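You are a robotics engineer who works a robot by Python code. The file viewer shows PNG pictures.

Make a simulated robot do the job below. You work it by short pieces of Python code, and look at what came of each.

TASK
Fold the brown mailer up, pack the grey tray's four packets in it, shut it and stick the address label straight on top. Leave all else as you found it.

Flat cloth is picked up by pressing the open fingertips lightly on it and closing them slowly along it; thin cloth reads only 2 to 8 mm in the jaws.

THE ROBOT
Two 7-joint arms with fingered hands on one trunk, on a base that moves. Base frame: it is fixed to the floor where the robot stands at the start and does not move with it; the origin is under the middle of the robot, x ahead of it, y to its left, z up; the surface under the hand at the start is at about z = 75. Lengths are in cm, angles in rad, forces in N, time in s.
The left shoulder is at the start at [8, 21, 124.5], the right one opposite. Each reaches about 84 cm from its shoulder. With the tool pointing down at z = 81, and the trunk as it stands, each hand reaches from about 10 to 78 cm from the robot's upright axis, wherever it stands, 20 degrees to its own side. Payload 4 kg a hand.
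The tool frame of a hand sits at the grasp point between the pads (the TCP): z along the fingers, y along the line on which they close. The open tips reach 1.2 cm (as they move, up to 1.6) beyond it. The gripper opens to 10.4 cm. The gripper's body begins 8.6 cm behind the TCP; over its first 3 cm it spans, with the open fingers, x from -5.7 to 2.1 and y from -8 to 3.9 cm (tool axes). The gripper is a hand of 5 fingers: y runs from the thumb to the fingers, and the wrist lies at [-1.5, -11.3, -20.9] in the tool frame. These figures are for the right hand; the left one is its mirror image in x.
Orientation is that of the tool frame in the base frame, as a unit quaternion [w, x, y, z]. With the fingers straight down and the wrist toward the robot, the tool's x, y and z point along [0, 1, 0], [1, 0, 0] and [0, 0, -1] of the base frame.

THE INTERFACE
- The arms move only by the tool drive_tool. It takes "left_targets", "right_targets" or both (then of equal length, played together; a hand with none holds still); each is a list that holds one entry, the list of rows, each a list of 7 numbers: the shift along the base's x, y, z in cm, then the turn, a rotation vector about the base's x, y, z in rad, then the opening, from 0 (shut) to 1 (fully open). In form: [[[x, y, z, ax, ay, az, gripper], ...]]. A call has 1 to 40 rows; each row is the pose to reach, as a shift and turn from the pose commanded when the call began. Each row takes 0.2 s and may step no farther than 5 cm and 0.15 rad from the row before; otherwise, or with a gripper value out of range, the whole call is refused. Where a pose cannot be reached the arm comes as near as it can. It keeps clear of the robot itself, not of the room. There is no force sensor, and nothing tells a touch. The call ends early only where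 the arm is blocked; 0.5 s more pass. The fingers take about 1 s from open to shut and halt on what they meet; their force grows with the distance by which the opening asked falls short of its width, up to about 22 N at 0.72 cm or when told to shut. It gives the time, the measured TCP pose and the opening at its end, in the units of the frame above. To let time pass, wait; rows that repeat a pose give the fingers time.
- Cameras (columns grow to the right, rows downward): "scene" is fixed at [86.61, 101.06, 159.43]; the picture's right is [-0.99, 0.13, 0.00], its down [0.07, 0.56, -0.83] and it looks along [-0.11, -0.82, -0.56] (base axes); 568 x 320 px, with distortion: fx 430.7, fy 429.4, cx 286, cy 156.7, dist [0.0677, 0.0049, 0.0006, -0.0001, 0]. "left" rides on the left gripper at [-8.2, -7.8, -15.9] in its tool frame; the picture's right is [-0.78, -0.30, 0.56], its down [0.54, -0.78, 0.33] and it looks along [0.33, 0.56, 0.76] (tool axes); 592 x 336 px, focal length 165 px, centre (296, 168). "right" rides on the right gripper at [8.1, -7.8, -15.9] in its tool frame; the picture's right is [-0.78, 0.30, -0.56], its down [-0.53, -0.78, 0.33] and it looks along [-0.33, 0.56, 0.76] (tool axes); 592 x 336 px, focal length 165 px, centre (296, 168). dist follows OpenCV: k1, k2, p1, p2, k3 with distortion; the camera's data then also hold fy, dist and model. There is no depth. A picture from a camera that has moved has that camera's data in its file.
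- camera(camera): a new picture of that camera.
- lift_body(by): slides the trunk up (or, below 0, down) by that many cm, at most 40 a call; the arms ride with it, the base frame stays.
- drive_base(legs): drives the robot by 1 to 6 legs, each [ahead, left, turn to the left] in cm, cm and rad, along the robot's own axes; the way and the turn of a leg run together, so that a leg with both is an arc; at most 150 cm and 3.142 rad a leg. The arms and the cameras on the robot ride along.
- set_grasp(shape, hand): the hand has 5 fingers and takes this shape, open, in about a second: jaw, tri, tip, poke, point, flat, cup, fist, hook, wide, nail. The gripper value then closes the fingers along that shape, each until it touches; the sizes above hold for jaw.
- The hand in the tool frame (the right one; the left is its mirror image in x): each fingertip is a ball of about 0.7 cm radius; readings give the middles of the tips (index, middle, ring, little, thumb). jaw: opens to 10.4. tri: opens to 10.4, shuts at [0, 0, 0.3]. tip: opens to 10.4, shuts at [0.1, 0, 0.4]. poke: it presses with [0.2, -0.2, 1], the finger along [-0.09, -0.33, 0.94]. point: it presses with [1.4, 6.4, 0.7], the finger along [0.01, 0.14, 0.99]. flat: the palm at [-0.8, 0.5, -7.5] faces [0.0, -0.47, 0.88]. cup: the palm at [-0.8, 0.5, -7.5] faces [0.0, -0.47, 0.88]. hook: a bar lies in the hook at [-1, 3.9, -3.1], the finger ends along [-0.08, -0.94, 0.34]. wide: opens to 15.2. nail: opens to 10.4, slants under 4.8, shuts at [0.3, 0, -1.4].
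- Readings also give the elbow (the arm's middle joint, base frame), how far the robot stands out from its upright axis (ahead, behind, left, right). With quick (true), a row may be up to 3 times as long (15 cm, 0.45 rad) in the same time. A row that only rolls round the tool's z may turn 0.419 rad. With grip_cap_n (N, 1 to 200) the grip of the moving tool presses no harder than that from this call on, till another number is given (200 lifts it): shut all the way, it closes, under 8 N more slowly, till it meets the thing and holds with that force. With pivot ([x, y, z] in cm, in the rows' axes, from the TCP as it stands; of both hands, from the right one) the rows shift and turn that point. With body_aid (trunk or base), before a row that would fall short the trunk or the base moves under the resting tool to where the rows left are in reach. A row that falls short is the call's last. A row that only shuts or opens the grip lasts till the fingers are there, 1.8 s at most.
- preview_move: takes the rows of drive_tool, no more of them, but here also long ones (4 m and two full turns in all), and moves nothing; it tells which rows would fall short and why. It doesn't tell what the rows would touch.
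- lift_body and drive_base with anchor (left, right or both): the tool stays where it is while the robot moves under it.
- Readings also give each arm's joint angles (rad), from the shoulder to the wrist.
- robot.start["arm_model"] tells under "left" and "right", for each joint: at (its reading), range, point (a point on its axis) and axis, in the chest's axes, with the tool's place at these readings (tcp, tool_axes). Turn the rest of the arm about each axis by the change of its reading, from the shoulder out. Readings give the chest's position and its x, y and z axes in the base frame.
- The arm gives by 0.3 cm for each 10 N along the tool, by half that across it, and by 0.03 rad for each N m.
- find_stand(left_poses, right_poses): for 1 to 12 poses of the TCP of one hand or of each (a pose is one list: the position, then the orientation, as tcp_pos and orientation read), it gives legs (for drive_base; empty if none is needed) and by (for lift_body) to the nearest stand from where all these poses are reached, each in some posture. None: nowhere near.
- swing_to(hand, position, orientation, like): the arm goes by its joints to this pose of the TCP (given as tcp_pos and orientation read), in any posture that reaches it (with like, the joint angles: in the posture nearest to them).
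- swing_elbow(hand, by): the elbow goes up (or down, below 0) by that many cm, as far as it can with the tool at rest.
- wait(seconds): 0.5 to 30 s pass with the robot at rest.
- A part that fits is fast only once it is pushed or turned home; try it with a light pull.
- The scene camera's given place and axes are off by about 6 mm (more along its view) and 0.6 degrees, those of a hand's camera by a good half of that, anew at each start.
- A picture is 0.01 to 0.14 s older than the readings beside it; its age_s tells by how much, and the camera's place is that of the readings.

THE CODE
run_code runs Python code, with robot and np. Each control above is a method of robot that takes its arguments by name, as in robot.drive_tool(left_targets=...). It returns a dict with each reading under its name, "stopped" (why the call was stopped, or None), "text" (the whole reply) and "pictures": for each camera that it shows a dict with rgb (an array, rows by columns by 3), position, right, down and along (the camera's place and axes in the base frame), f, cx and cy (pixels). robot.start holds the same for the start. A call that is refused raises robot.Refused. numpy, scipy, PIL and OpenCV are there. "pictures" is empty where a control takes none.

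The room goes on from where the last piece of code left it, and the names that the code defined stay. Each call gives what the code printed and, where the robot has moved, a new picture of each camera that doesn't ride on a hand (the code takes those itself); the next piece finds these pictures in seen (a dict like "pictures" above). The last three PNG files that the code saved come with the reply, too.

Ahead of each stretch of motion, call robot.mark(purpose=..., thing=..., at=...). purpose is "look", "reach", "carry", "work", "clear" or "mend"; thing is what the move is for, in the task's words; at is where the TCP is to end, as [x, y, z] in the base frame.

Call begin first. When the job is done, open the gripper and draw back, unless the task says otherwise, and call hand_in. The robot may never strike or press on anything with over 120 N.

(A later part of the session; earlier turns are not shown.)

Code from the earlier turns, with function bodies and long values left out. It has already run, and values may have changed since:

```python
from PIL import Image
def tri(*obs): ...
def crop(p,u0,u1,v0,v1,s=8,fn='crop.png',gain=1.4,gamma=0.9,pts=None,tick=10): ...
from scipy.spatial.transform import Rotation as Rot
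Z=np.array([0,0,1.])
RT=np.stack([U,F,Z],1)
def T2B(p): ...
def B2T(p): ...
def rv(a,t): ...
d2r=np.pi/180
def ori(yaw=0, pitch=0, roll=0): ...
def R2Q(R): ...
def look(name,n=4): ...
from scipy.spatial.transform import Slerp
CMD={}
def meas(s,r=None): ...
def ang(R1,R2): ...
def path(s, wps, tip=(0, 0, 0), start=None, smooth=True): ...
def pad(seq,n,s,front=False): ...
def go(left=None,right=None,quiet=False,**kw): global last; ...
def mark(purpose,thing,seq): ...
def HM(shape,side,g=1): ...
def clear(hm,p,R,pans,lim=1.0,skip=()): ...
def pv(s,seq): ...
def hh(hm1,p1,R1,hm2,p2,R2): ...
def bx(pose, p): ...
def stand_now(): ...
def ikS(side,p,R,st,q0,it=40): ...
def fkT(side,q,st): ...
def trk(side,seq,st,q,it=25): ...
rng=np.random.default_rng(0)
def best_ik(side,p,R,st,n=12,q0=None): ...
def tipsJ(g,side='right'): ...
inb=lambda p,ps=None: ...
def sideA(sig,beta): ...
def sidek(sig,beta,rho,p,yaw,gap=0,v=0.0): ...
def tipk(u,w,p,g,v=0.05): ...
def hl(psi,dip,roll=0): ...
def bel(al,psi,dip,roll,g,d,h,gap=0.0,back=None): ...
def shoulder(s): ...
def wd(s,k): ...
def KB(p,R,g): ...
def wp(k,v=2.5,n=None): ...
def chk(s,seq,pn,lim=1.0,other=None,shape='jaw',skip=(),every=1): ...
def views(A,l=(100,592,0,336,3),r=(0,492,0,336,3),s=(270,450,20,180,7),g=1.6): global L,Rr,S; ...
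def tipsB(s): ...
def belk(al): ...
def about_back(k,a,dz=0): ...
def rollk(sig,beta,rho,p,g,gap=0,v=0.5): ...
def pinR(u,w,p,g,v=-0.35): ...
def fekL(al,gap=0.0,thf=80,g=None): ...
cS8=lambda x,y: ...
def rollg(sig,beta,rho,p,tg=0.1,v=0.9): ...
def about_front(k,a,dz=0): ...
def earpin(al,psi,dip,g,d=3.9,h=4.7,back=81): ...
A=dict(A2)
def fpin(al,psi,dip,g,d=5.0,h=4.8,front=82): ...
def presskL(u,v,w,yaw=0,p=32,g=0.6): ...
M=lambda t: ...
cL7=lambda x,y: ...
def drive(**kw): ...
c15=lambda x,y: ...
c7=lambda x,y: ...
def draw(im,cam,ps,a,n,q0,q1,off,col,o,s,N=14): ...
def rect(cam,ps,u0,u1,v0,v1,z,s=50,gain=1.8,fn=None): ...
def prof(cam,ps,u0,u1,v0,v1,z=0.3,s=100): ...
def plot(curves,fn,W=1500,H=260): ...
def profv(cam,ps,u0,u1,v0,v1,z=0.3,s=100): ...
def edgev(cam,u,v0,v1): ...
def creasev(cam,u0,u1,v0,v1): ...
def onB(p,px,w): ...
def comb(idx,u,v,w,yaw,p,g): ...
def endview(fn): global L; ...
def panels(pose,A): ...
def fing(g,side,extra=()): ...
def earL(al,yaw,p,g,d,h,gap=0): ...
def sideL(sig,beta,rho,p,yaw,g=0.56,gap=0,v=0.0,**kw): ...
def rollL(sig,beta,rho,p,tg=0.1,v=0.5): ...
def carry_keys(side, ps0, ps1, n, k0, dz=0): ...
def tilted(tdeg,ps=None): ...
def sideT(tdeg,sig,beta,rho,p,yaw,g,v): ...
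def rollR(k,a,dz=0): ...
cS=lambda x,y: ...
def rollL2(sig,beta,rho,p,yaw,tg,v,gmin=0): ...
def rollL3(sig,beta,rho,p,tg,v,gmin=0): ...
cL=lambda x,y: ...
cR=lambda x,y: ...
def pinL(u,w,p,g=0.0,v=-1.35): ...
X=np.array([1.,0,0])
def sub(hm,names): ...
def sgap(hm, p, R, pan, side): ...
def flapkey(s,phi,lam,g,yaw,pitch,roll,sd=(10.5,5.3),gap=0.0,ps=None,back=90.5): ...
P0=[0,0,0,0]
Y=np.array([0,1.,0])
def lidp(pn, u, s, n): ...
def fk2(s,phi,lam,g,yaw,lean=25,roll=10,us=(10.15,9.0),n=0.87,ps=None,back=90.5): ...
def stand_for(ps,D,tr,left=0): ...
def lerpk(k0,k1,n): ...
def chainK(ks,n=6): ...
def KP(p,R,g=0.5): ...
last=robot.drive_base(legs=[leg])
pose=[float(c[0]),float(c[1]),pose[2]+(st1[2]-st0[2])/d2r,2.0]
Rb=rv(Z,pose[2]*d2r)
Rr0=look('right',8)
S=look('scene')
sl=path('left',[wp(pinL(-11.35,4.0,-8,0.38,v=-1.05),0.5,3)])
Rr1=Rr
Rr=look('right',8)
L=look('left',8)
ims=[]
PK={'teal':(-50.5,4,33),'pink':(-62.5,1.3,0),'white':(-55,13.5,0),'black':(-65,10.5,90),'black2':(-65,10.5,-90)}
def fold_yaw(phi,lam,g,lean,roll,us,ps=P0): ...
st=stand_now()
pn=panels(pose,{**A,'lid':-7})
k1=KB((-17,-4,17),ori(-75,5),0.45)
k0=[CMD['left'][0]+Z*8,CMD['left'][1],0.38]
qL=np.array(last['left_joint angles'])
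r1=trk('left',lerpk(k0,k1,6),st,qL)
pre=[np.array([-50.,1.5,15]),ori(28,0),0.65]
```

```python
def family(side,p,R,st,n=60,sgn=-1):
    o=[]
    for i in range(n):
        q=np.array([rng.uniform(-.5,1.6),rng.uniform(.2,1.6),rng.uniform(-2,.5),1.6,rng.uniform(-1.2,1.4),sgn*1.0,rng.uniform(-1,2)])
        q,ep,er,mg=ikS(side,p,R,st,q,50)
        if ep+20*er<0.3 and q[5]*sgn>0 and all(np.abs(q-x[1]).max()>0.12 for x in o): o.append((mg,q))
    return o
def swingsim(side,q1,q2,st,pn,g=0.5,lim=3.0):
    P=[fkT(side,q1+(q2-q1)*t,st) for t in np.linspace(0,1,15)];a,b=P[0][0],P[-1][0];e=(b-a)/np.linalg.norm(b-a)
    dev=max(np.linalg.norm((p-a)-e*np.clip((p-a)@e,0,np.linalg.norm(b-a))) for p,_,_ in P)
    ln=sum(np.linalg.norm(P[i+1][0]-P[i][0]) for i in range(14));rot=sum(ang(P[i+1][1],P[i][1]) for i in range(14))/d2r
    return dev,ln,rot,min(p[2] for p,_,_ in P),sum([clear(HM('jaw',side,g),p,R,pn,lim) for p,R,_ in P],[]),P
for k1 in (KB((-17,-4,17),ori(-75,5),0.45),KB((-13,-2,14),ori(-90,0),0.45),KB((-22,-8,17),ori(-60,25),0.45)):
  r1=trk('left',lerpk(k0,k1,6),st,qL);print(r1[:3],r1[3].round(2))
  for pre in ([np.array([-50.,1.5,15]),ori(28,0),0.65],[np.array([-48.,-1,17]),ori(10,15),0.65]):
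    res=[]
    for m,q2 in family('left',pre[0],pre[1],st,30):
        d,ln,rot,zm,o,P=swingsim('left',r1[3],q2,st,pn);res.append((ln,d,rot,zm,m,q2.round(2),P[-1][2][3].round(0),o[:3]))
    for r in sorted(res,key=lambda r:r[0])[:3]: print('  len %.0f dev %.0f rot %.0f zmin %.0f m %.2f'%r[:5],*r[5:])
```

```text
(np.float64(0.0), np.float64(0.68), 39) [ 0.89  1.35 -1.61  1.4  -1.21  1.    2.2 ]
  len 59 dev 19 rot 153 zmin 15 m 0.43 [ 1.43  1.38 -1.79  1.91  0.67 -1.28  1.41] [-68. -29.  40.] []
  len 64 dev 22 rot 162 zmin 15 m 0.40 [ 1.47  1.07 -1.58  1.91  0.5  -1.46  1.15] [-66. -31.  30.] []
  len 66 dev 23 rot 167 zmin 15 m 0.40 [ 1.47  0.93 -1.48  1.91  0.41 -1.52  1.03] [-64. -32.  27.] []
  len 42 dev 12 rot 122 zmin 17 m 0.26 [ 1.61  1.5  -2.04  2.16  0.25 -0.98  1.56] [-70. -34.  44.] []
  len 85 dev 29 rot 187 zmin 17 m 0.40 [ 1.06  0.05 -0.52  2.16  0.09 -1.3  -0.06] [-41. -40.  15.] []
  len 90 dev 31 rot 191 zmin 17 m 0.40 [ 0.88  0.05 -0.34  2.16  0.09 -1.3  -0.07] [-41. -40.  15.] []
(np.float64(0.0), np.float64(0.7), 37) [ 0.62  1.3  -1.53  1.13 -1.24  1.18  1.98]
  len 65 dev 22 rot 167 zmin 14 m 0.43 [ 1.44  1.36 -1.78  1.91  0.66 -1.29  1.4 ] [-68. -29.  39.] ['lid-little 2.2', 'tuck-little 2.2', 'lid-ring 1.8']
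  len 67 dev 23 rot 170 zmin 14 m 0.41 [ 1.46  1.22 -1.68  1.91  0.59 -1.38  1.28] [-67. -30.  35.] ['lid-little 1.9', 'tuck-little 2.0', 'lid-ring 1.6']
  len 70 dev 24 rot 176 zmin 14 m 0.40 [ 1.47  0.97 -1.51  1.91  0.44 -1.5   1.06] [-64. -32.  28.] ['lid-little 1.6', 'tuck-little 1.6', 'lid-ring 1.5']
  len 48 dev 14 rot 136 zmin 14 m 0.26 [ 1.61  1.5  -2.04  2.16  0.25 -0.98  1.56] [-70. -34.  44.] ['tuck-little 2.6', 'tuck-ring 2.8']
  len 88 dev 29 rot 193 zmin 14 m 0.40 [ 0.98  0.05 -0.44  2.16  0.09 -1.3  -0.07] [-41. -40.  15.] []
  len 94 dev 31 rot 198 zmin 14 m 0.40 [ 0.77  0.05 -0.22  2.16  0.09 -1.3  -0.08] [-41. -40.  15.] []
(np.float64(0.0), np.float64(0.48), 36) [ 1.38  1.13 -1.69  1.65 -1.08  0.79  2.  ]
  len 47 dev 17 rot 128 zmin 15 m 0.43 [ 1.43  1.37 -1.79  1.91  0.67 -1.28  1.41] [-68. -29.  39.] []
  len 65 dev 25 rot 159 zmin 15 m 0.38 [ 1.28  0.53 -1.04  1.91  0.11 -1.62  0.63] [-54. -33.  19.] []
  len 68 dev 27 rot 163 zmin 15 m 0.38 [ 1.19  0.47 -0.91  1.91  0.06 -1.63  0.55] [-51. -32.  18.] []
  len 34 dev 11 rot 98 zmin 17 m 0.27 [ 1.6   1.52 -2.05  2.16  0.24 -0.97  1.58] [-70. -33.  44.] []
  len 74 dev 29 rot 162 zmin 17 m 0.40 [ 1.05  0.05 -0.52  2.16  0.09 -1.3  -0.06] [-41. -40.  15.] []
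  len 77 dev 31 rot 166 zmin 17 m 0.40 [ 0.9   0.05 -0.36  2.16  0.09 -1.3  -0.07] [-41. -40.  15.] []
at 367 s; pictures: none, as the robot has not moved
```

```python
A.update(lid=-7,tR=90,tL=90,iR=90,iL=90)
pn=panels(pose,A)
for s in CMD:
    k=[*meas(s),CMD[s][2]];print(s,[clear(HM('jaw',s,k[2]),k[0]+Z*z,k[1],pn,0.5) for z in (0,3,6,8)])
# right waiting pose: outside the flap, on its approach line
kW=KB((23,3,25),rv(X,15*d2r)@rv(Y,20*d2r)@ori(-25,0),0.6)
k0r=[CMD['right'][0]+Z*8,CMD['right'][1],0.3]
kmid=KB((19,-2.5,17),rv(Y,8*d2r)@ori(50,0),0.4)
sr=path('right',[wp(kmid,3),wp(kW,3)],start=k0r)
k0l=[CMD['left'][0]+Z*8,CMD['left'][1],0.38]
sl=path('left',[wp(KB((-22,-8,17),ori(-60,25),0.55),2.0)],start=k0l)
print(len(sl),len(sr))
chk('right',sr,pn,2.0,every=2);chk('left',sl,pn,2.0,every=2)
st=stand_now();st[3]+=8
print(trk('right',sr,st,np.array(last['right_joint angles'])))
```

```text
left [['sL-thumb 0.3', 'tL-thumb 0.3'], [], [], []]
right [[], [], [], []]
7 16
0 [13.1 -1.  12.2] wd 48.8 [] 
2 [16.  -2.1 14.2] wd 46.0 [] 
4 [18.2 -2.6 16.1] wd 43.6 [] 
6 [19.7 -2.3 17.9] wd 41.7 [] 
8 [21.  -1.8 19.6] wd 39.9 [] 
10 [22.1 -0.9 21.3] wd 38.5 [] 
12 [22.8  0.3 22.8] wd 37.5 [] 
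14 [23.1  2.  24.3] wd 37.4 [] 
15 [23.  3. 25.] wd 37.7 [] 
0 [-12.9  -2.   12.7] wd 46.0 [] 
2 [-15.9  -4.   14.1] wd 41.8 [] 
4 [-19.   -6.   15.6] wd 38.3 [] 
6 [-22.  -8.  17.] wd 35.4 [] 
(np.float64(0.0), np.float64(0.56), 36, array([ 0.93843604,  1.06092467, -1.15154616,  1.64523632,  0.72846693,
       -1.19435703,  0.98120296]))
at 367 s; pictures: none, as the robot has not moved
```

```python
sl_end=KB((-22,-8,17),ori(-60,25),0.55)
robot.mark(purpose='clear',thing='brown mailer',at=[float(v) for v in T2B(sl_end[0]).round(1)])
last=robot.lift_body(by=8);print(last['stopped'],stand_now())
for s in CMD: CMD[s][0]=CMD[s][0]+Z*8;print(s,(meas(s)[0]-CMD[s][0]).round(2))
sl=path('left',[wp(sl_end,2.0)]);sr=path('right',[wp(KB((21,-2.5,17),rv(Y,6*d2r)@ori(50,0),0.4),2.0)])
n=max(len(sl),len(sr));sl=path('left',[wp(sl_end,2.0,n)]);sr=pad(sr,len(sl),'right');print(len(sl),len(sr),pv('left',sl),pv('right',sr))
go(sl,sr)
views(A,l=(0,592,0,336,2.5),r=(150,592,0,336,3),s=(250,430,20,180,7))
```

```text
None [np.float64(-22.262946133266954), np.float64(-52.18542066005844), -0.27, -4.840000000000003]
left [ 0.3  -0.06 -0.4 ]
right [0.44 0.14 0.15]
7 7 every row is in reach every row is in reach
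stopped: None t 370.2
left [-29.24  -0.37  16.79] y [0.86 0.26 0.43] z [ 0.41  0.12 -0.9 ] w 5.57 q [ 1.31  1.46 -1.98  1.66 -0.45  0.56  1.6 ] elb [-67. -25.  42.]
right [14.14 -4.89 17.26] y [-0.59  0.8   0.08] z [-0.11  0.02 -0.99] w 4.12 q [ 0.79  0.86 -0.8   1.36  1.19 -1.48 -0.73] elb [ 20. -41.  24.]
left err [ 0.08 -0.05 -0.21] 0.008 tips [[-0.66, 3.51, 0.42], [1.07, 3.5, 0.44], [2.82, 3.59, 0.04], [4.31, 3.82, -1.19], [0.01, -3.62, 0.3]]
right err [ 0.35 -0.01  0.26] 0.006 tips [[0.67, 2.71, 0.39], [-1.11, 2.81, 0.38], [-2.82, 2.87, 0.0], [-4.19, 3.08, -1.17], [0.01, -2.92, 0.27]]
at 370 s; pictures: scene, a.png, b.png, c.png
```

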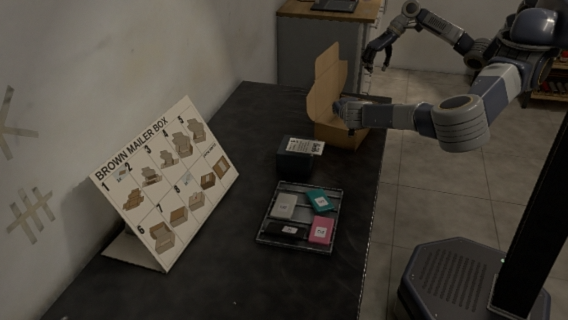

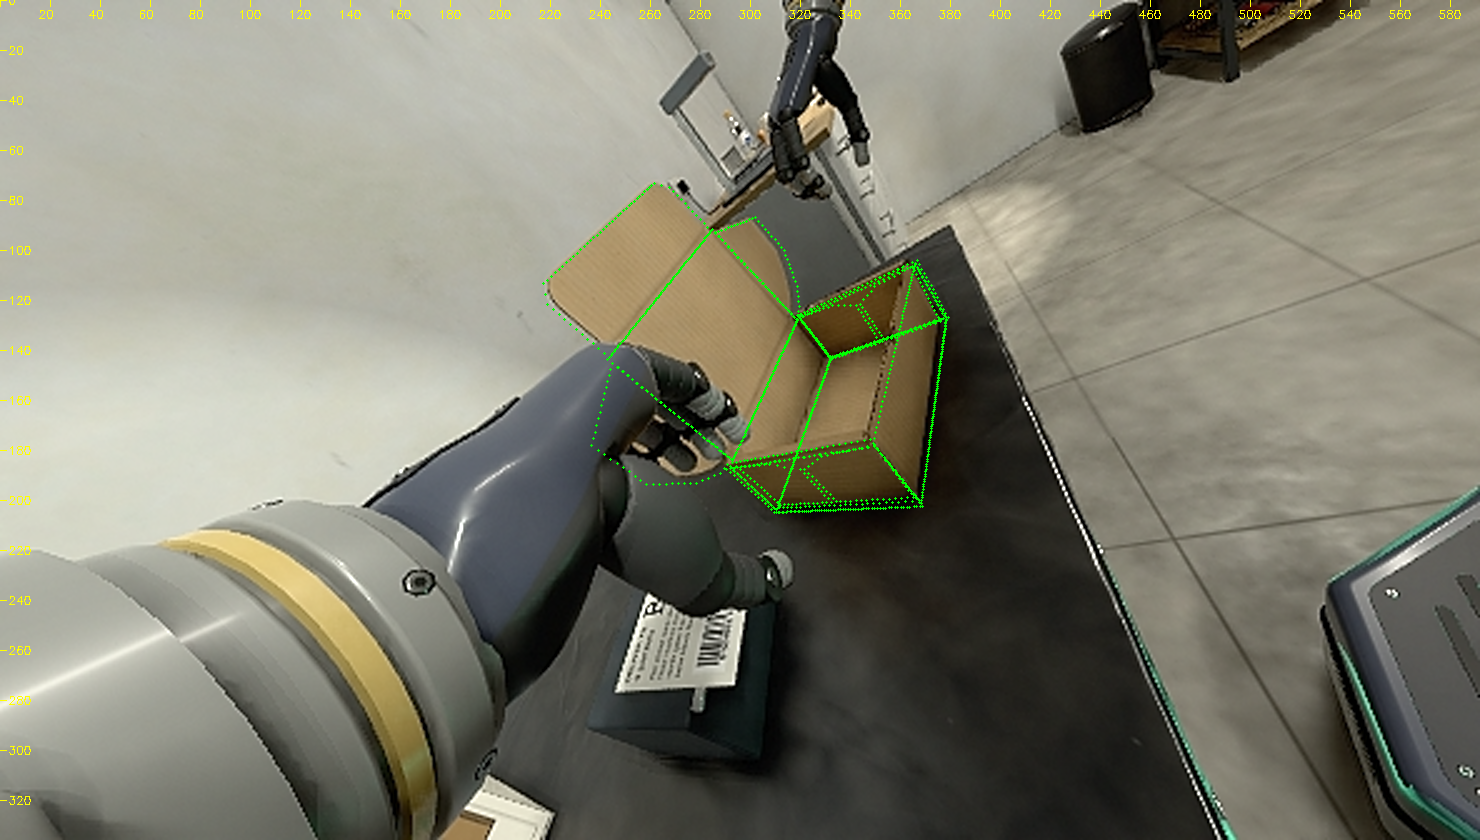

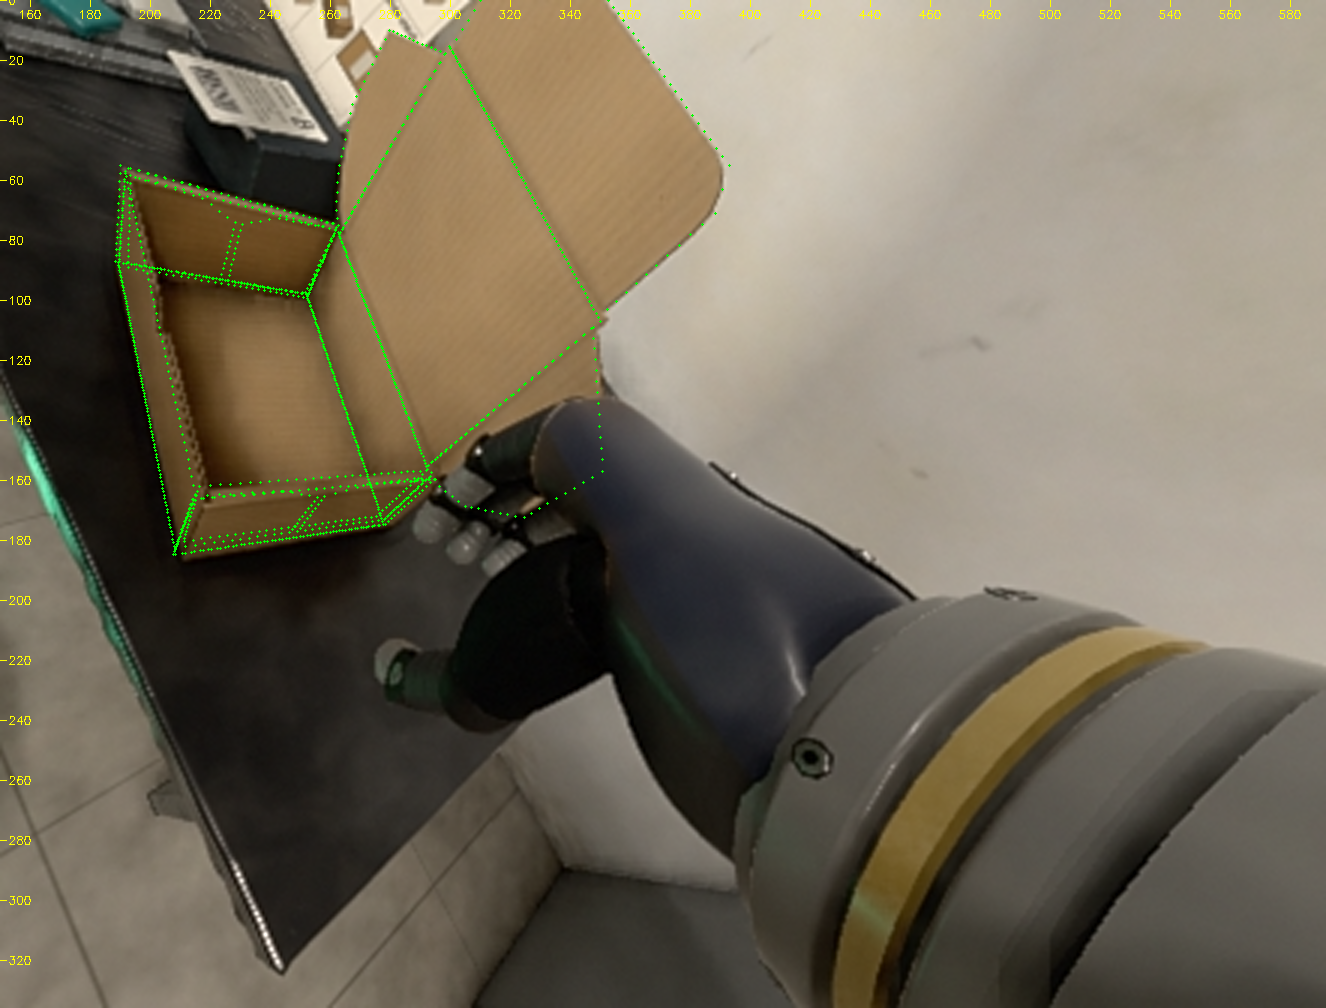

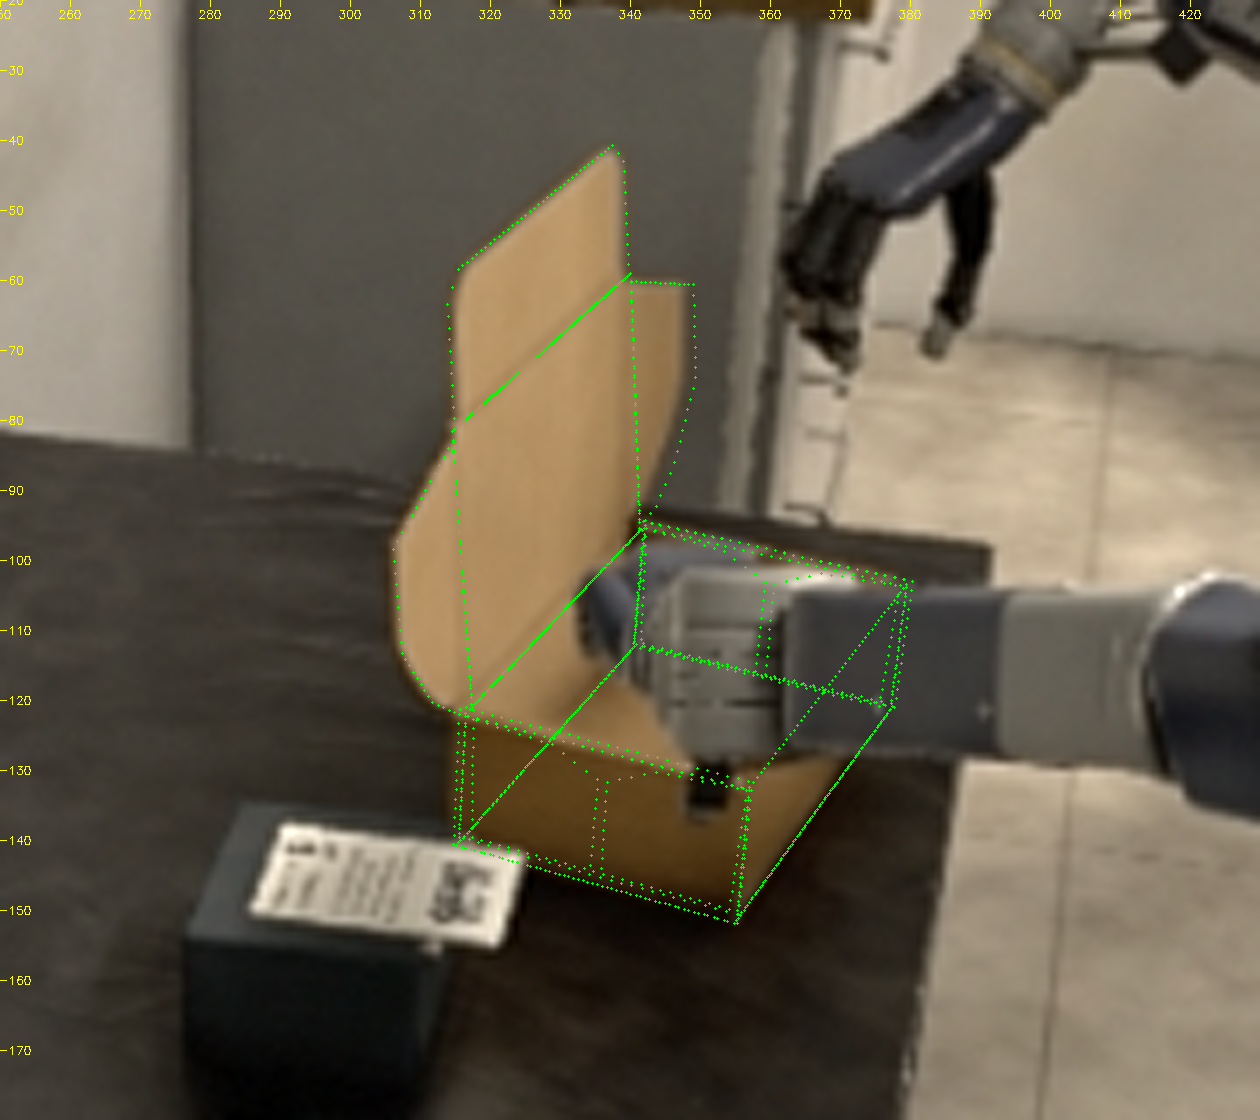

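```python
L_lab1,R_lab1,S_lab1=L,Rr,S
st=stand_now();q1=np.array(last['left_joint angles']);pn=panels(pose,A)
res=[]
for pos in ((-48,-1,16),(-46,0,17),(-49,1,14)):
  for yw,pt in ((10,15),(20,20),(25,10),(0,20)):
    for seed in ([1.5,1.4,-1.9,2.0,.3,-1,1.5],[1.4,1.1,-1.6,2.0,.3,-1.2,1.3],[1.4,1.7,-2.1,2.0,.3,-.9,1.6]):
        q2,ep,er,m=ikS('left',np.array(pos,float),ori(yw,pt),st,np.array(seed),40)
        if ep+20*er>0.3: continue
        d,ln,rot,zm,o,P=swingsim('left',q1,q2,st,pn);res.append((ln,d,rot,zm,m,pos,yw,pt,q2.round(2),P[-1][2][3].round(0),o[:3]))
for r in sorted(res,key=lambda r:r[0])[:14]: print('len %.0f dev %.0f rot %.0f zmin %.0f m %.2f'%r[:5],*r[5:])
```

```text
len 20 dev 5 rot 75 zmin 17 m 0.26 (-46, 0, 17) 0 20 [ 1.61  1.53 -2.12  2.14  0.05 -0.79  1.62] [-70. -34.  45.] []
len 20 dev 5 rot 75 zmin 17 m 0.25 (-46, 0, 17) 0 20 [ 1.61  1.53 -2.12  2.14  0.05 -0.79  1.62] [-70. -34.  44.] []
len 20 dev 5 rot 75 zmin 17 m 0.25 (-46, 0, 17) 0 20 [ 1.62  1.52 -2.11  2.14  0.06 -0.79  1.6 ] [-70. -34.  44.] []
len 21 dev 4 rot 74 zmin 16 m 0.21 (-48, -1, 16) 0 20 [ 1.66  1.58 -2.2   2.13 -0.06 -0.71  1.72] [-70. -35.  46.] []
len 21 dev 4 rot 74 zmin 16 m 0.21 (-48, -1, 16) 0 20 [ 1.66  1.58 -2.2   2.13 -0.06 -0.71  1.72] [-70. -35.  46.] []
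len 21 dev 4 rot 74 zmin 16 m 0.20 (-48, -1, 16) 0 20 [ 1.66  1.57 -2.19  2.13 -0.06 -0.71  1.72] [-70. -35.  46.] []
len 22 dev 4 rot 74 zmin 14 m 0.22 (-49, 1, 14) 0 20 [ 1.65  1.5  -2.19  2.02 -0.06 -0.66  1.67] [-70. -35.  44.] []
len 22 dev 4 rot 74 zmin 14 m 0.22 (-49, 1, 14) 0 20 [ 1.65  1.49 -2.18  2.02 -0.06 -0.66  1.67] [-70. -35.  44.] []
len 22 dev 4 rot 74 zmin 14 m 0.21 (-49, 1, 14) 0 20 [ 1.65  1.49 -2.18  2.02 -0.06 -0.66  1.66] [-70. -35.  43.] []
len 25 dev 6 rot 86 zmin 16 m 0.28 (-48, -1, 16) 10 15 [ 1.59  1.51 -2.08  2.15  0.21 -0.97  1.61] [-70. -33.  44.] []
len 25 dev 6 rot 86 zmin 16 m 0.28 (-48, -1, 16) 10 15 [ 1.59  1.51 -2.08  2.15  0.21 -0.97  1.6 ] [-70. -33.  44.] []
len 25 dev 6 rot 87 zmin 16 m 0.27 (-48, -1, 16) 10 15 [ 1.59  1.5  -2.07  2.15  0.21 -0.97  1.59] [-70. -33.  43.] []
len 25 dev 8 rot 88 zmin 17 m 0.34 (-46, 0, 17) 10 15 [ 1.53  1.44 -1.99  2.15  0.27 -1.06  1.53] [-70. -32.  42.] []
len 25 dev 8 rot 88 zmin 17 m 0.33 (-46, 0, 17) 10 15 [ 1.54  1.43 -1.99  2.15  0.27 -1.07  1.51] [-70. -32.  41.] []
at 370 s; pictures: none, as the robot has not moved
```

```python
kp=[np.array([-49.,1,14]),ori(3,18),0.55]
q2,ep,er,m=ikS('left',kp[0],kp[1],st,np.array([1.6,1.48,-2.12,2.02,0,-0.72,1.62]),40);print(q2.round(2),m)
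robot.mark(purpose='reach',thing='teal packet',at=[float(v) for v in T2B([-50.5,4,2]).round(1)])
last=robot.swing_to(hand='left',position=[float(v) for v in T2B(kp[0])],orientation=[float(v) for v in R2Q(RT@kp[1])],like=[float(v) for v in q2])
print(last['stopped'],last['clock'],last['left_joint angles'],meas('left')[0].round(2),ang(meas('left')[1],kp[1]))
CMD['left']=[kp[0],kp[1],CMD['left'][2]]
L=look('left',8);S=look('scene',8)
crop(L,100,420,60,336,4,'a.png',gain=1.5);crop(S,250,360,170,270,10,'c.png',gain=1.5)
```

```text
[ 1.62  1.49 -2.15  2.03  0.05 -0.73  1.61] 0.24298300310734966
None 372.5 [1.672, 1.436, -2.114, 2.042, 0.08, -0.731, 1.518] [-49.1    1.04  13.99] 0.0050708749464322845
at 372 s; pictures: scene, a.png, c.png
```

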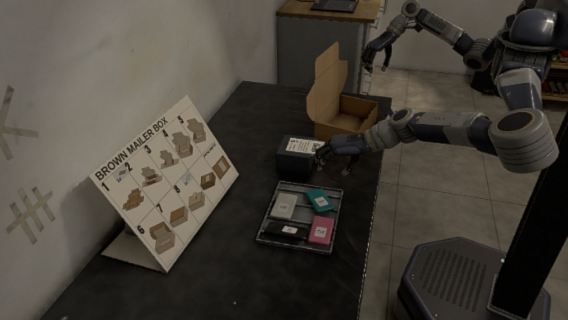

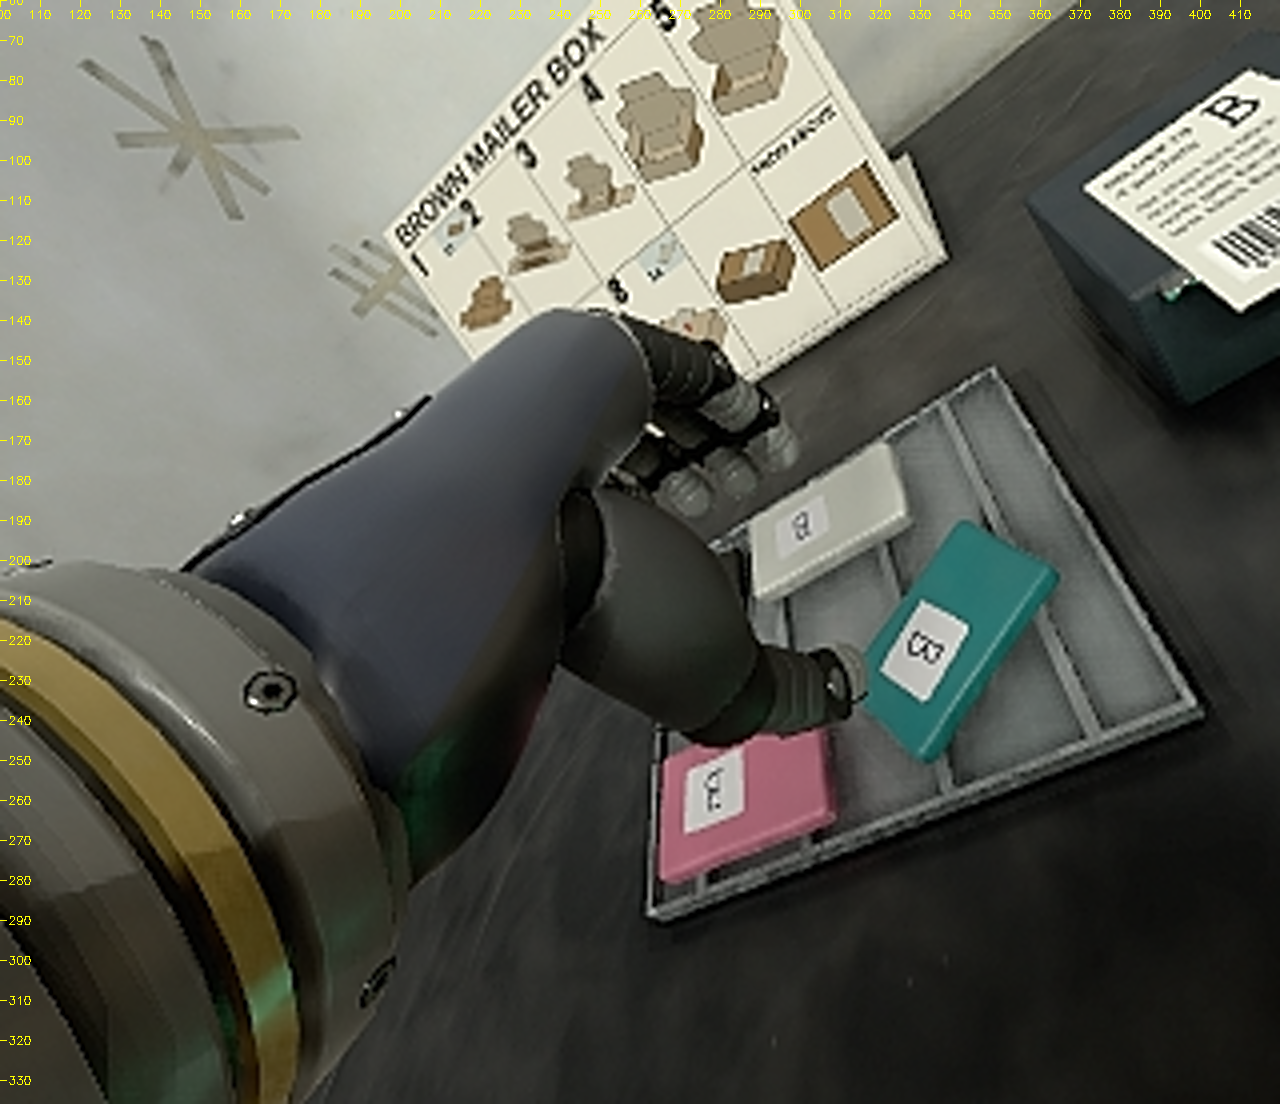

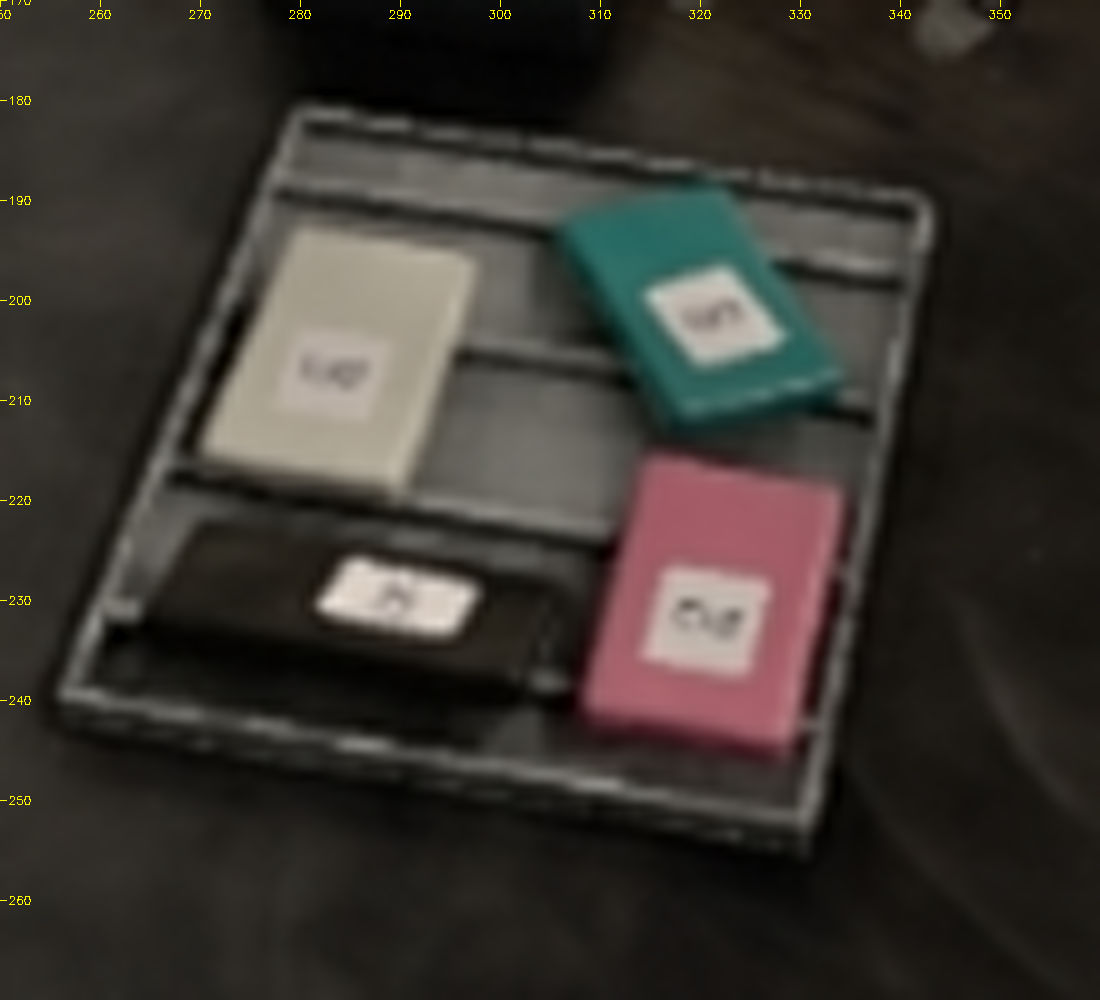

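```python
L_tr,S_tr=L,S
l=lambda x,y:(L,100+x/4,60+y/4);s_=lambda x,y:(S,250+x/10,170+y/10)
PT={'teal stk BR':((922,598),(645,283)),'teal stk FR':((970,622),(730,265)),'teal stk FL':((925,704),(785,340)),'teal stk BL':((881,667),(703,366)),
'teal BR':((962,520),(555,218)),'teal FR':((1057,570),(722,180)),'teal FL':((922,750),(845,372)),
'pink stk FL':((685,833),(752,677)),'pink stk FR':((743,808),(769,576)),'pink stk BL':((685,770),(641,662)),'pink FL':((660,875),(795,742)),'pink FR':((828,812),(847,489)),
'white BR':((886,441),(292,227)),'white FR':((908,510),(478,256)),'white FL':((756,590),(405,485)),'white stk BR':((822,493),(300,330)),'white stk FR':((829,532),(392,338)),'white stk FL':((781,559),(372,420)),
'rim FR':((1203,708),(930,200)),'rim BR':((994,368),(297,110)),'rim FL':((650,912),(810,828)),'rib1 F':((1095,735),(905,272)),'rib1 B':((945,405),(275,183)),'rib2 F':((945,790),(880,395))}
PX={}
for k,(a,b) in PT.items():
    X_,r=tri(l(*a),s_(*b));PX[k]=B2T(X_);print(k,PX[k].round(2),r)
crop(L,255,410,145,300,7,'a.png',gain=1.5)
```

```text
teal stk BR [-50.41   5.7    2.62] [array([-0. , -0.1]), array([0., 0.])]
teal stk FR [-48.69   3.62   2.47] [array([0.2, 0.8]), array([-0.3, -0.3])]
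teal stk FL [-51.57   1.34   2.37] [array([-0. , -0.2]), array([0.1, 0.1])]
teal stk BL [-53.22   3.49   2.38] [array([0.1, 0.4]), array([-0.2, -0.2])]
teal BR [-47.64   8.99   2.14] [array([-0.1, -0.2]), array([0.1, 0.1])]
teal FR [-44.63   4.51   2.18] [array([-0.1, -0.2]), array([0.1, 0.1])]
teal FL [-52.22  -0.4    2.21] [array([0.2, 0.8]), array([-0.4, -0.2])]
pink stk FL [-64.91  -0.15   2.37] [array([0. , 0.3]), array([-0.2, -0.1])]
pink stk FR [-6.126e+01  1.000e-02  2.480e+00] [array([-0. , -0.2]), array([0.1, 0.1])]
pink stk BL [-65.12   2.75   2.35] [array([0. , 0.1]), array([-0.1, -0. ])]
pink FL [-66.64  -1.51   2.15] [array([0. , 0.9]), array([-0.5, -0.2])]
pink FR [-56.98  -1.31   2.16] [array([0.1, 0.4]), array([-0.2, -0.1])]
white BR [-50.23  16.42   2.25] [array([-0.1, -0.3]), array([0.1, 0.2])]
white FR [-50.06  10.84   2.32] [array([0. , 0.3]), array([-0.1, -0.1])]
white FL [-60.02  10.64   2.39] [array([0.2, 1.1]), array([-0.7, -0.6])]
white stk BR [-54.79  14.96   2.48] [array([0. , 0.2]), array([-0.1, -0.1])]
white stk FR [-54.68  12.14   2.56] [array([-0.1, -0.5]), array([0.3, 0.3])]
white stk FL [-58.04  11.94   2.54] [array([0. , 0.1]), array([-0.1, -0.1])]
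rim FR [-42.42  -1.57   0.93] [array([-0.2, -0.4]), array([0.1, 0.1])]
rim BR [-43.31  18.25   1.12] [array([-0. , -0.1]), array([0. , 0.1])]
rim FL [-68.4   -2.36   0.99] [array([0. , 0.4]), array([-0.2, -0.1])]
rib1 F [-46.04  -1.34   1.  ] [array([-0. , -0.1]), array([0., 0.])]
rib1 B [-46.69  17.99   0.86] [array([-0. , -0.2]), array([0.1, 0.1])]
rib2 F [-52.04  -1.56   1.35] [array([-0.1, -0.2]), array([0.1, 0.1])]
at 372 s; pictures: a.png
```

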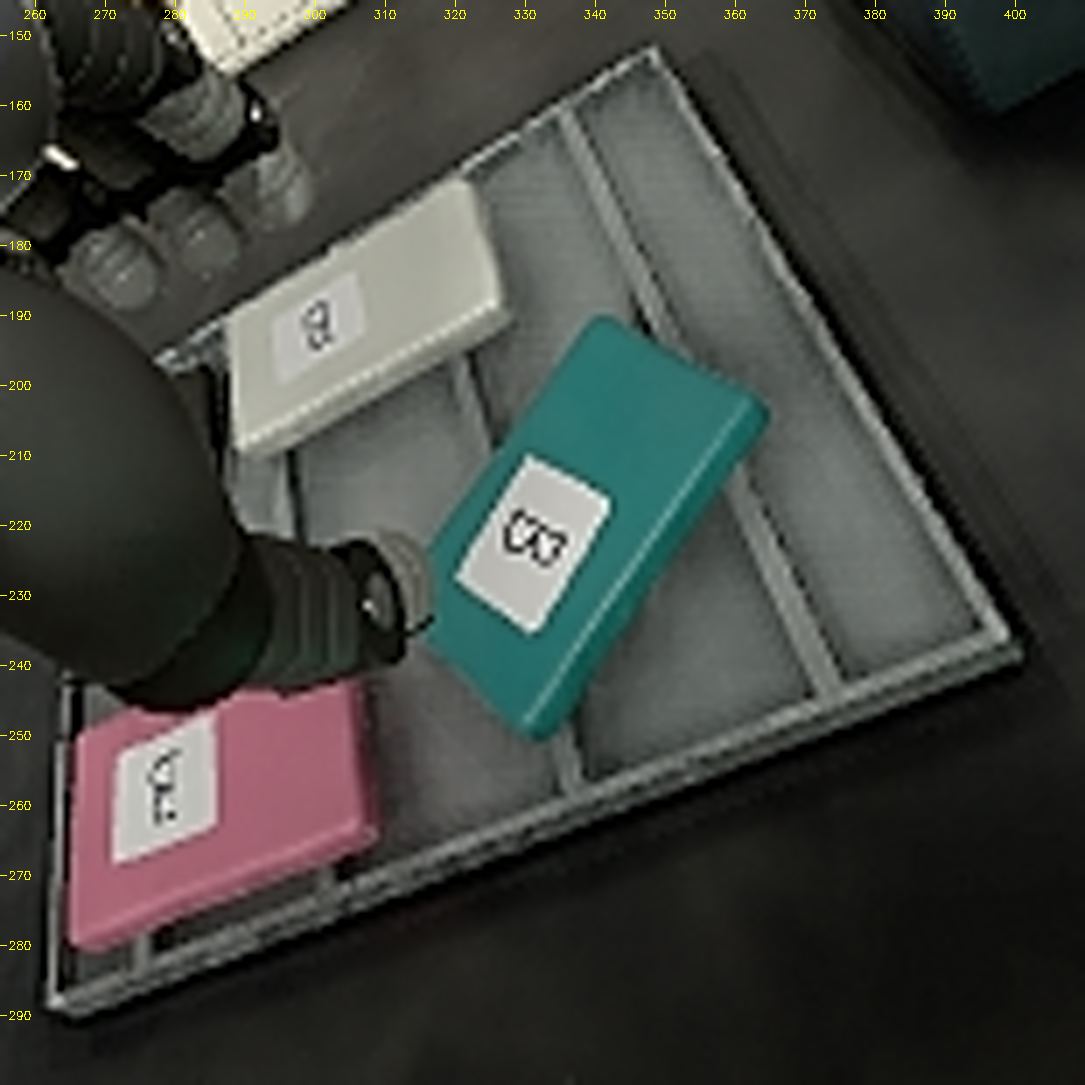

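```python
def graspk(c,yaw,g,h=2.3,roll=-4,pitch=0,off=0.3):
    R=ori(yaw,pitch,0);R=rv(R[:,1],roll*d2r)@R
    return [np.array([c[0],c[1],h])-R[:,0]*[1,1,0]*off,R,g]
kg=graspk((-49.93,4.3),33,0.73)
print((kg[0]+tipsJ(.73,'left')@kg[1].T).round(2))
ka=[kg[0]+Z*4.5,kg[1],0.73]
sl=path('left',[wp(ka,2.6),wp(kg,1.5)]);print(len(sl),pv('left',sl))
mark('reach','teal packet',sl)
go(sl,None)
p,R=meas('left');print((p+np.array(last['left_fingertips'])@R.T).round(2))
L=look('left');crop(L,180,420,100,300,5,'a.png',gain=1.5)
```

```text
[[-51.61   8.57   2.02]
 [-53.02   7.65   1.82]
 [-54.5    6.81   2.11]
 [-55.77   5.79   3.71]
 [-47.16   0.62   2.07]]
8 every row is in reach
stopped: None t 374.4
left [-49.66   4.38   2.24] y [-0.54  0.84 -0.  ] z [ 0.06  0.04 -1.  ] w 7.46 q [ 1.32  1.2  -2.05  1.6   0.42 -1.01  1.69] elb [-66. -26.  35.]
right [14.17 -4.88 17.27] y [-0.59  0.8   0.08] z [-0.11  0.02 -0.99] w 4.12 q [ 0.79  0.86 -0.8   1.36  1.19 -1.48 -0.73] elb [ 20. -40.  24.]
left err [ 0.02 -0.08 -0.06] 0.006 tips [[-0.61, 4.43, 0.38], [1.17, 4.51, 0.48], [2.81, 4.51, -0.06], [4.22, 4.62, -1.4], [0.02, -4.53, 0.29]]
right err [ 0.38 -0.    0.27] 0.006 tips [[0.67, 2.71, 0.39], [-1.11, 2.81, 0.38], [-2.82, 2.87, 0.0], [-4.19, 3.08, -1.17], [0.01, -2.92, 0.27]]
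[[-51.52   8.45   1.9 ]
 [-53.05   7.56   1.67]
 [-54.46   6.66   2.09]
 [-55.78   5.94   3.32]
 [-47.21   0.57   1.96]]
at 374 s; pictures: scene, a.png
```

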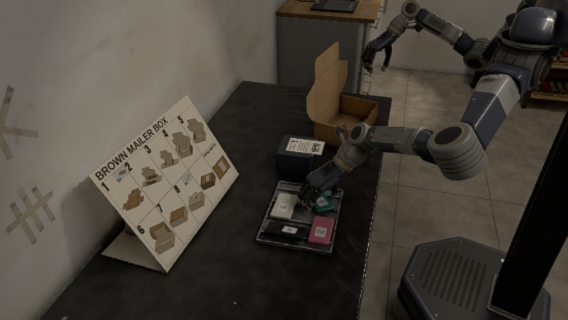

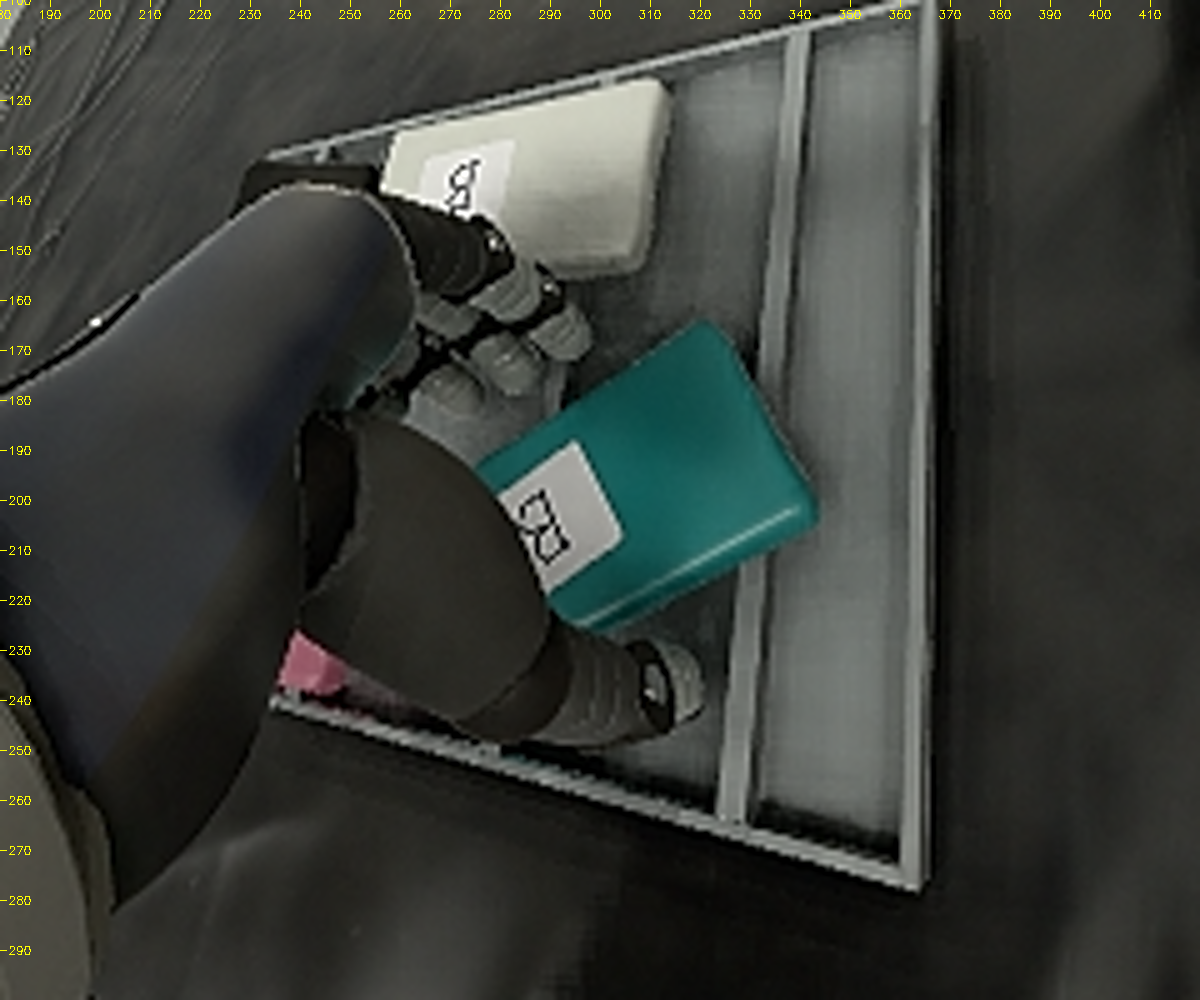

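```python
L_t2=L
go([[kg[0],kg[1],0.0]],None,grip_cap_n=10)
p,R=meas('left');print((p+np.array(last['left_fingertips'])@R.T).round(2))
L=look('left');crop(L,180,420,100,300,4,'a.png',gain=1.5)
# carry plan
def place_k(u,h,v=0.4,pitch=-3):
    R=Rb@ori(0,0);R=rv(R[:,1],-4*d2r)@R
    return [bx(pose,(u,v,h)),R,0.0]
pn=panels(pose,A)
kp=place_k(5.3,1.55)
for g in (0.52,0.64): print(clear(HM('jaw','left',g),kp[0],kp[1],pn,1.5))
kp2=place_k(-4.6,1.55)
for g in (0.52,0.64): print(clear(HM('jaw','left',g),kp2[0],kp2[1],pn,1.5))
print(hh(HM('jaw','left',.6),kp[0]+Z*10,kp[1],HM('jaw','right',.4),*CMD['right'][:2]),hh(HM('jaw','left',.6),kp[0],kp[1],HM('jaw','right',.4),*CMD['right'][:2]))
```

```text
stopped: None t 376.1
left [-49.73   4.37   2.34] y [-0.54  0.84 -0.  ] z [ 0.06  0.04 -1.  ] w 5.06 q [ 1.32  1.2  -2.05  1.6   0.42 -1.02  1.69] elb [-66. -26.  35.]
right [14.15 -4.88 17.3 ] y [-0.59  0.8   0.08] z [-0.11  0.02 -0.99] w 4.12 q [ 0.79  0.86 -0.8   1.36  1.19 -1.48 -0.73] elb [ 20. -40.  24.]
left err [-0.05 -0.09  0.04] 0.003 tips [[-0.62, 3.14, 0.35], [1.11, 3.56, 0.26], [2.89, 3.18, 0.03], [4.18, 3.16, -1.21], [0.01, -3.27, 0.36]]
right err [ 0.35 -0.    0.3 ] 0.006 tips [[0.67, 2.71, 0.39], [-1.11, 2.81, 0.38], [-2.82, 2.87, 0.0], [-4.19, 3.08, -1.17], [0.01, -2.92, 0.27]]
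[[-50.89   7.36   2.03]
 [-52.58   6.77   2.  ]
 [-53.88   5.48   2.1 ]
 [-55.02   4.72   3.25]
 [-47.94   1.63   1.99]]
['base-middle 0.1', 'back-middle 0.6', 'table-middle 0.5']
['base-middle 0.1', 'back-middle 0.3', 'table-middle 0.5']
['base-middle 0.1', 'back-middle 0.6', 'eBL-little 1.2', 'sL-little 1.4', 'tL-little 0.7', 'iL-little 0.7', 'table-middle 0.5']
['base-middle 0.1', 'back-middle 0.3', 'eBL-little 1.2', 'sL-little 1.4', 'tL-little 0.7', 'iL-little 0.7', 'table-middle 0.5']
cam/palm 6.6 cam/index 6.1
at 376 s; pictures: scene, a.png
```

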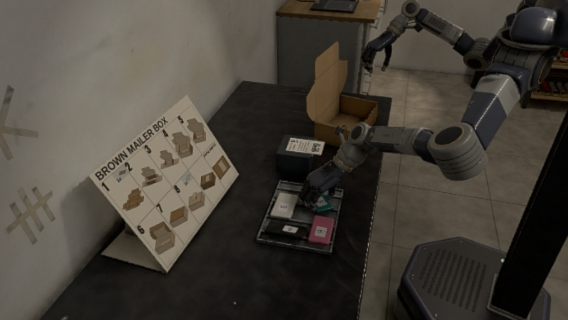

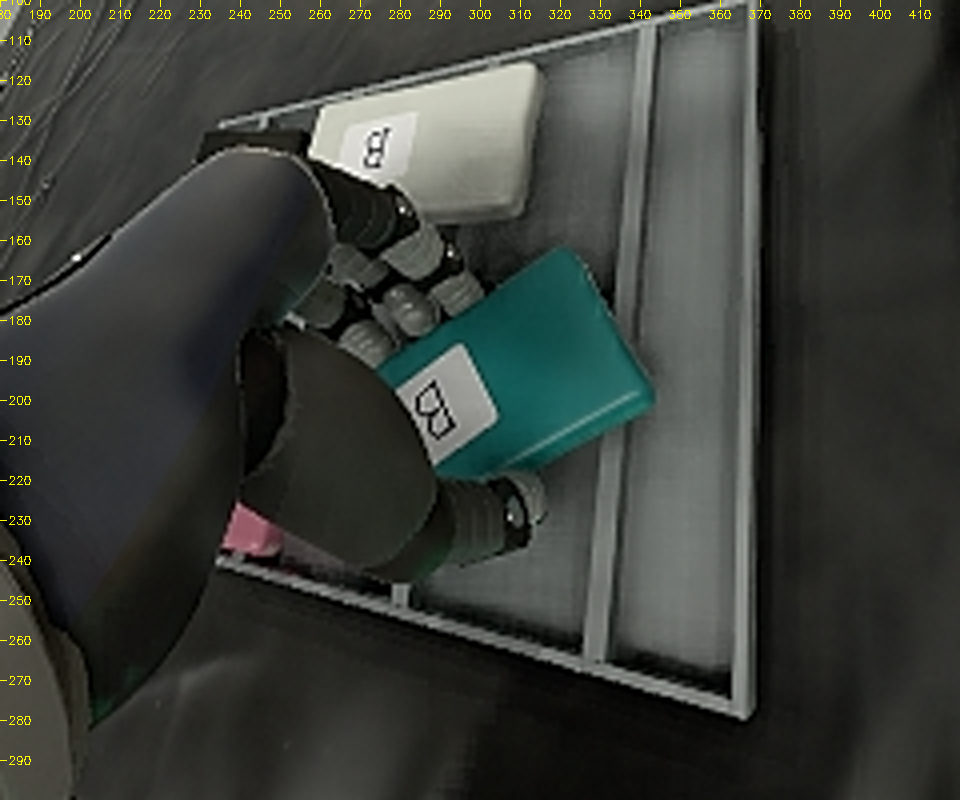

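```python
def carry_in(kp,hi=11.8,v=3.4):
    p0,R0,_=CMD['left'];sl_=Slerp([0,1],Rot.from_matrix([R0,kp[1]]))
    e=kp[0]-p0;e[2]=0;e/=np.linalg.norm(e)
    w1=[p0*[1,1,0]+Z*(p0[2]+3.0),R0,0.0]
    w2=[np.array([-41.,0.5+0.25*(p0[1]-1),hi-1.0]),sl_(0.4).as_matrix(),0.0]
    w3=[np.array([-22.,1.2,hi+1.0]),sl_(0.85).as_matrix(),0.0]
    w4=[kp[0]*[1,1,0]+Z*hi+Rb@[-4,-0.6,0.3],kp[1],0.0]
    w5=[kp[0]*[1,1,0]+Z*(hi-3.5),kp[1],0.0]
    return path('left',[wp(w1,1.6),wp(w2,v),wp(w3,v),wp(w4,v),wp(w5,2.2)])
def pk_clear(seq,pn,dims=(5.2,3.0),zb=1.25,lim=1.5):
    # packet corners and edges as small balls
    P=np.array([[x+.3,y,zb-0.3,0.3] for x in np.linspace(-dims[0],dims[0],9) for y in np.linspace(-dims[1],dims[1],5)])
    hm=(P,np.array(['pk']*len(P)))
    return [(i,c) for i,k in enumerate(seq) for c in [clear(hm,k[0],k[1],pn,lim)] if c]
kp=place_k(5.3,1.55,v=-0.3)
sl=carry_in(kp);print(len(sl),pv('left',sl))
print([(i,c) for i,k in enumerate(sl) for c in [clear(HM('jaw','left',.52),k[0],k[1],pn,1.5)] if c]);print(pk_clear(sl,pn))
print(np.array([k[0] for k in sl]).round(1).tolist())
```

```text
19 every row is in reach
[]
[(18, ['eFR-pk 1.1', 'eBR-pk 1.2', 'sR-pk 1.4', 'tR-pk 0.8', 'iR-pk 0.7'])]
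[[-49.7, 4.5, 3.8], [-49.7, 4.5, 5.4], [-48.3, 3.7, 7.2], [-45.2, 2.4, 9.2], [-41.8, 1.4, 10.6], [-38.8, 1.3, 11.2], [-35.7, 1.3, 11.7], [-32.4, 1.2, 12.2], [-29.1, 1.2, 12.5], [-25.7, 1.2, 12.7], [-22.4, 1.2, 12.8], [-19.0, 1.2, 12.8], [-15.4, 1.2, 12.7], [-11.8, 1.2, 12.6], [-8.5, 1.2, 12.4], [-5.8, 1.2, 12.2], [-3.8, 1.2, 11.7], [-2.2, 1.1, 10.2], [-1.0, 0.9, 8.3]]
at 376 s; pictures: scene
```

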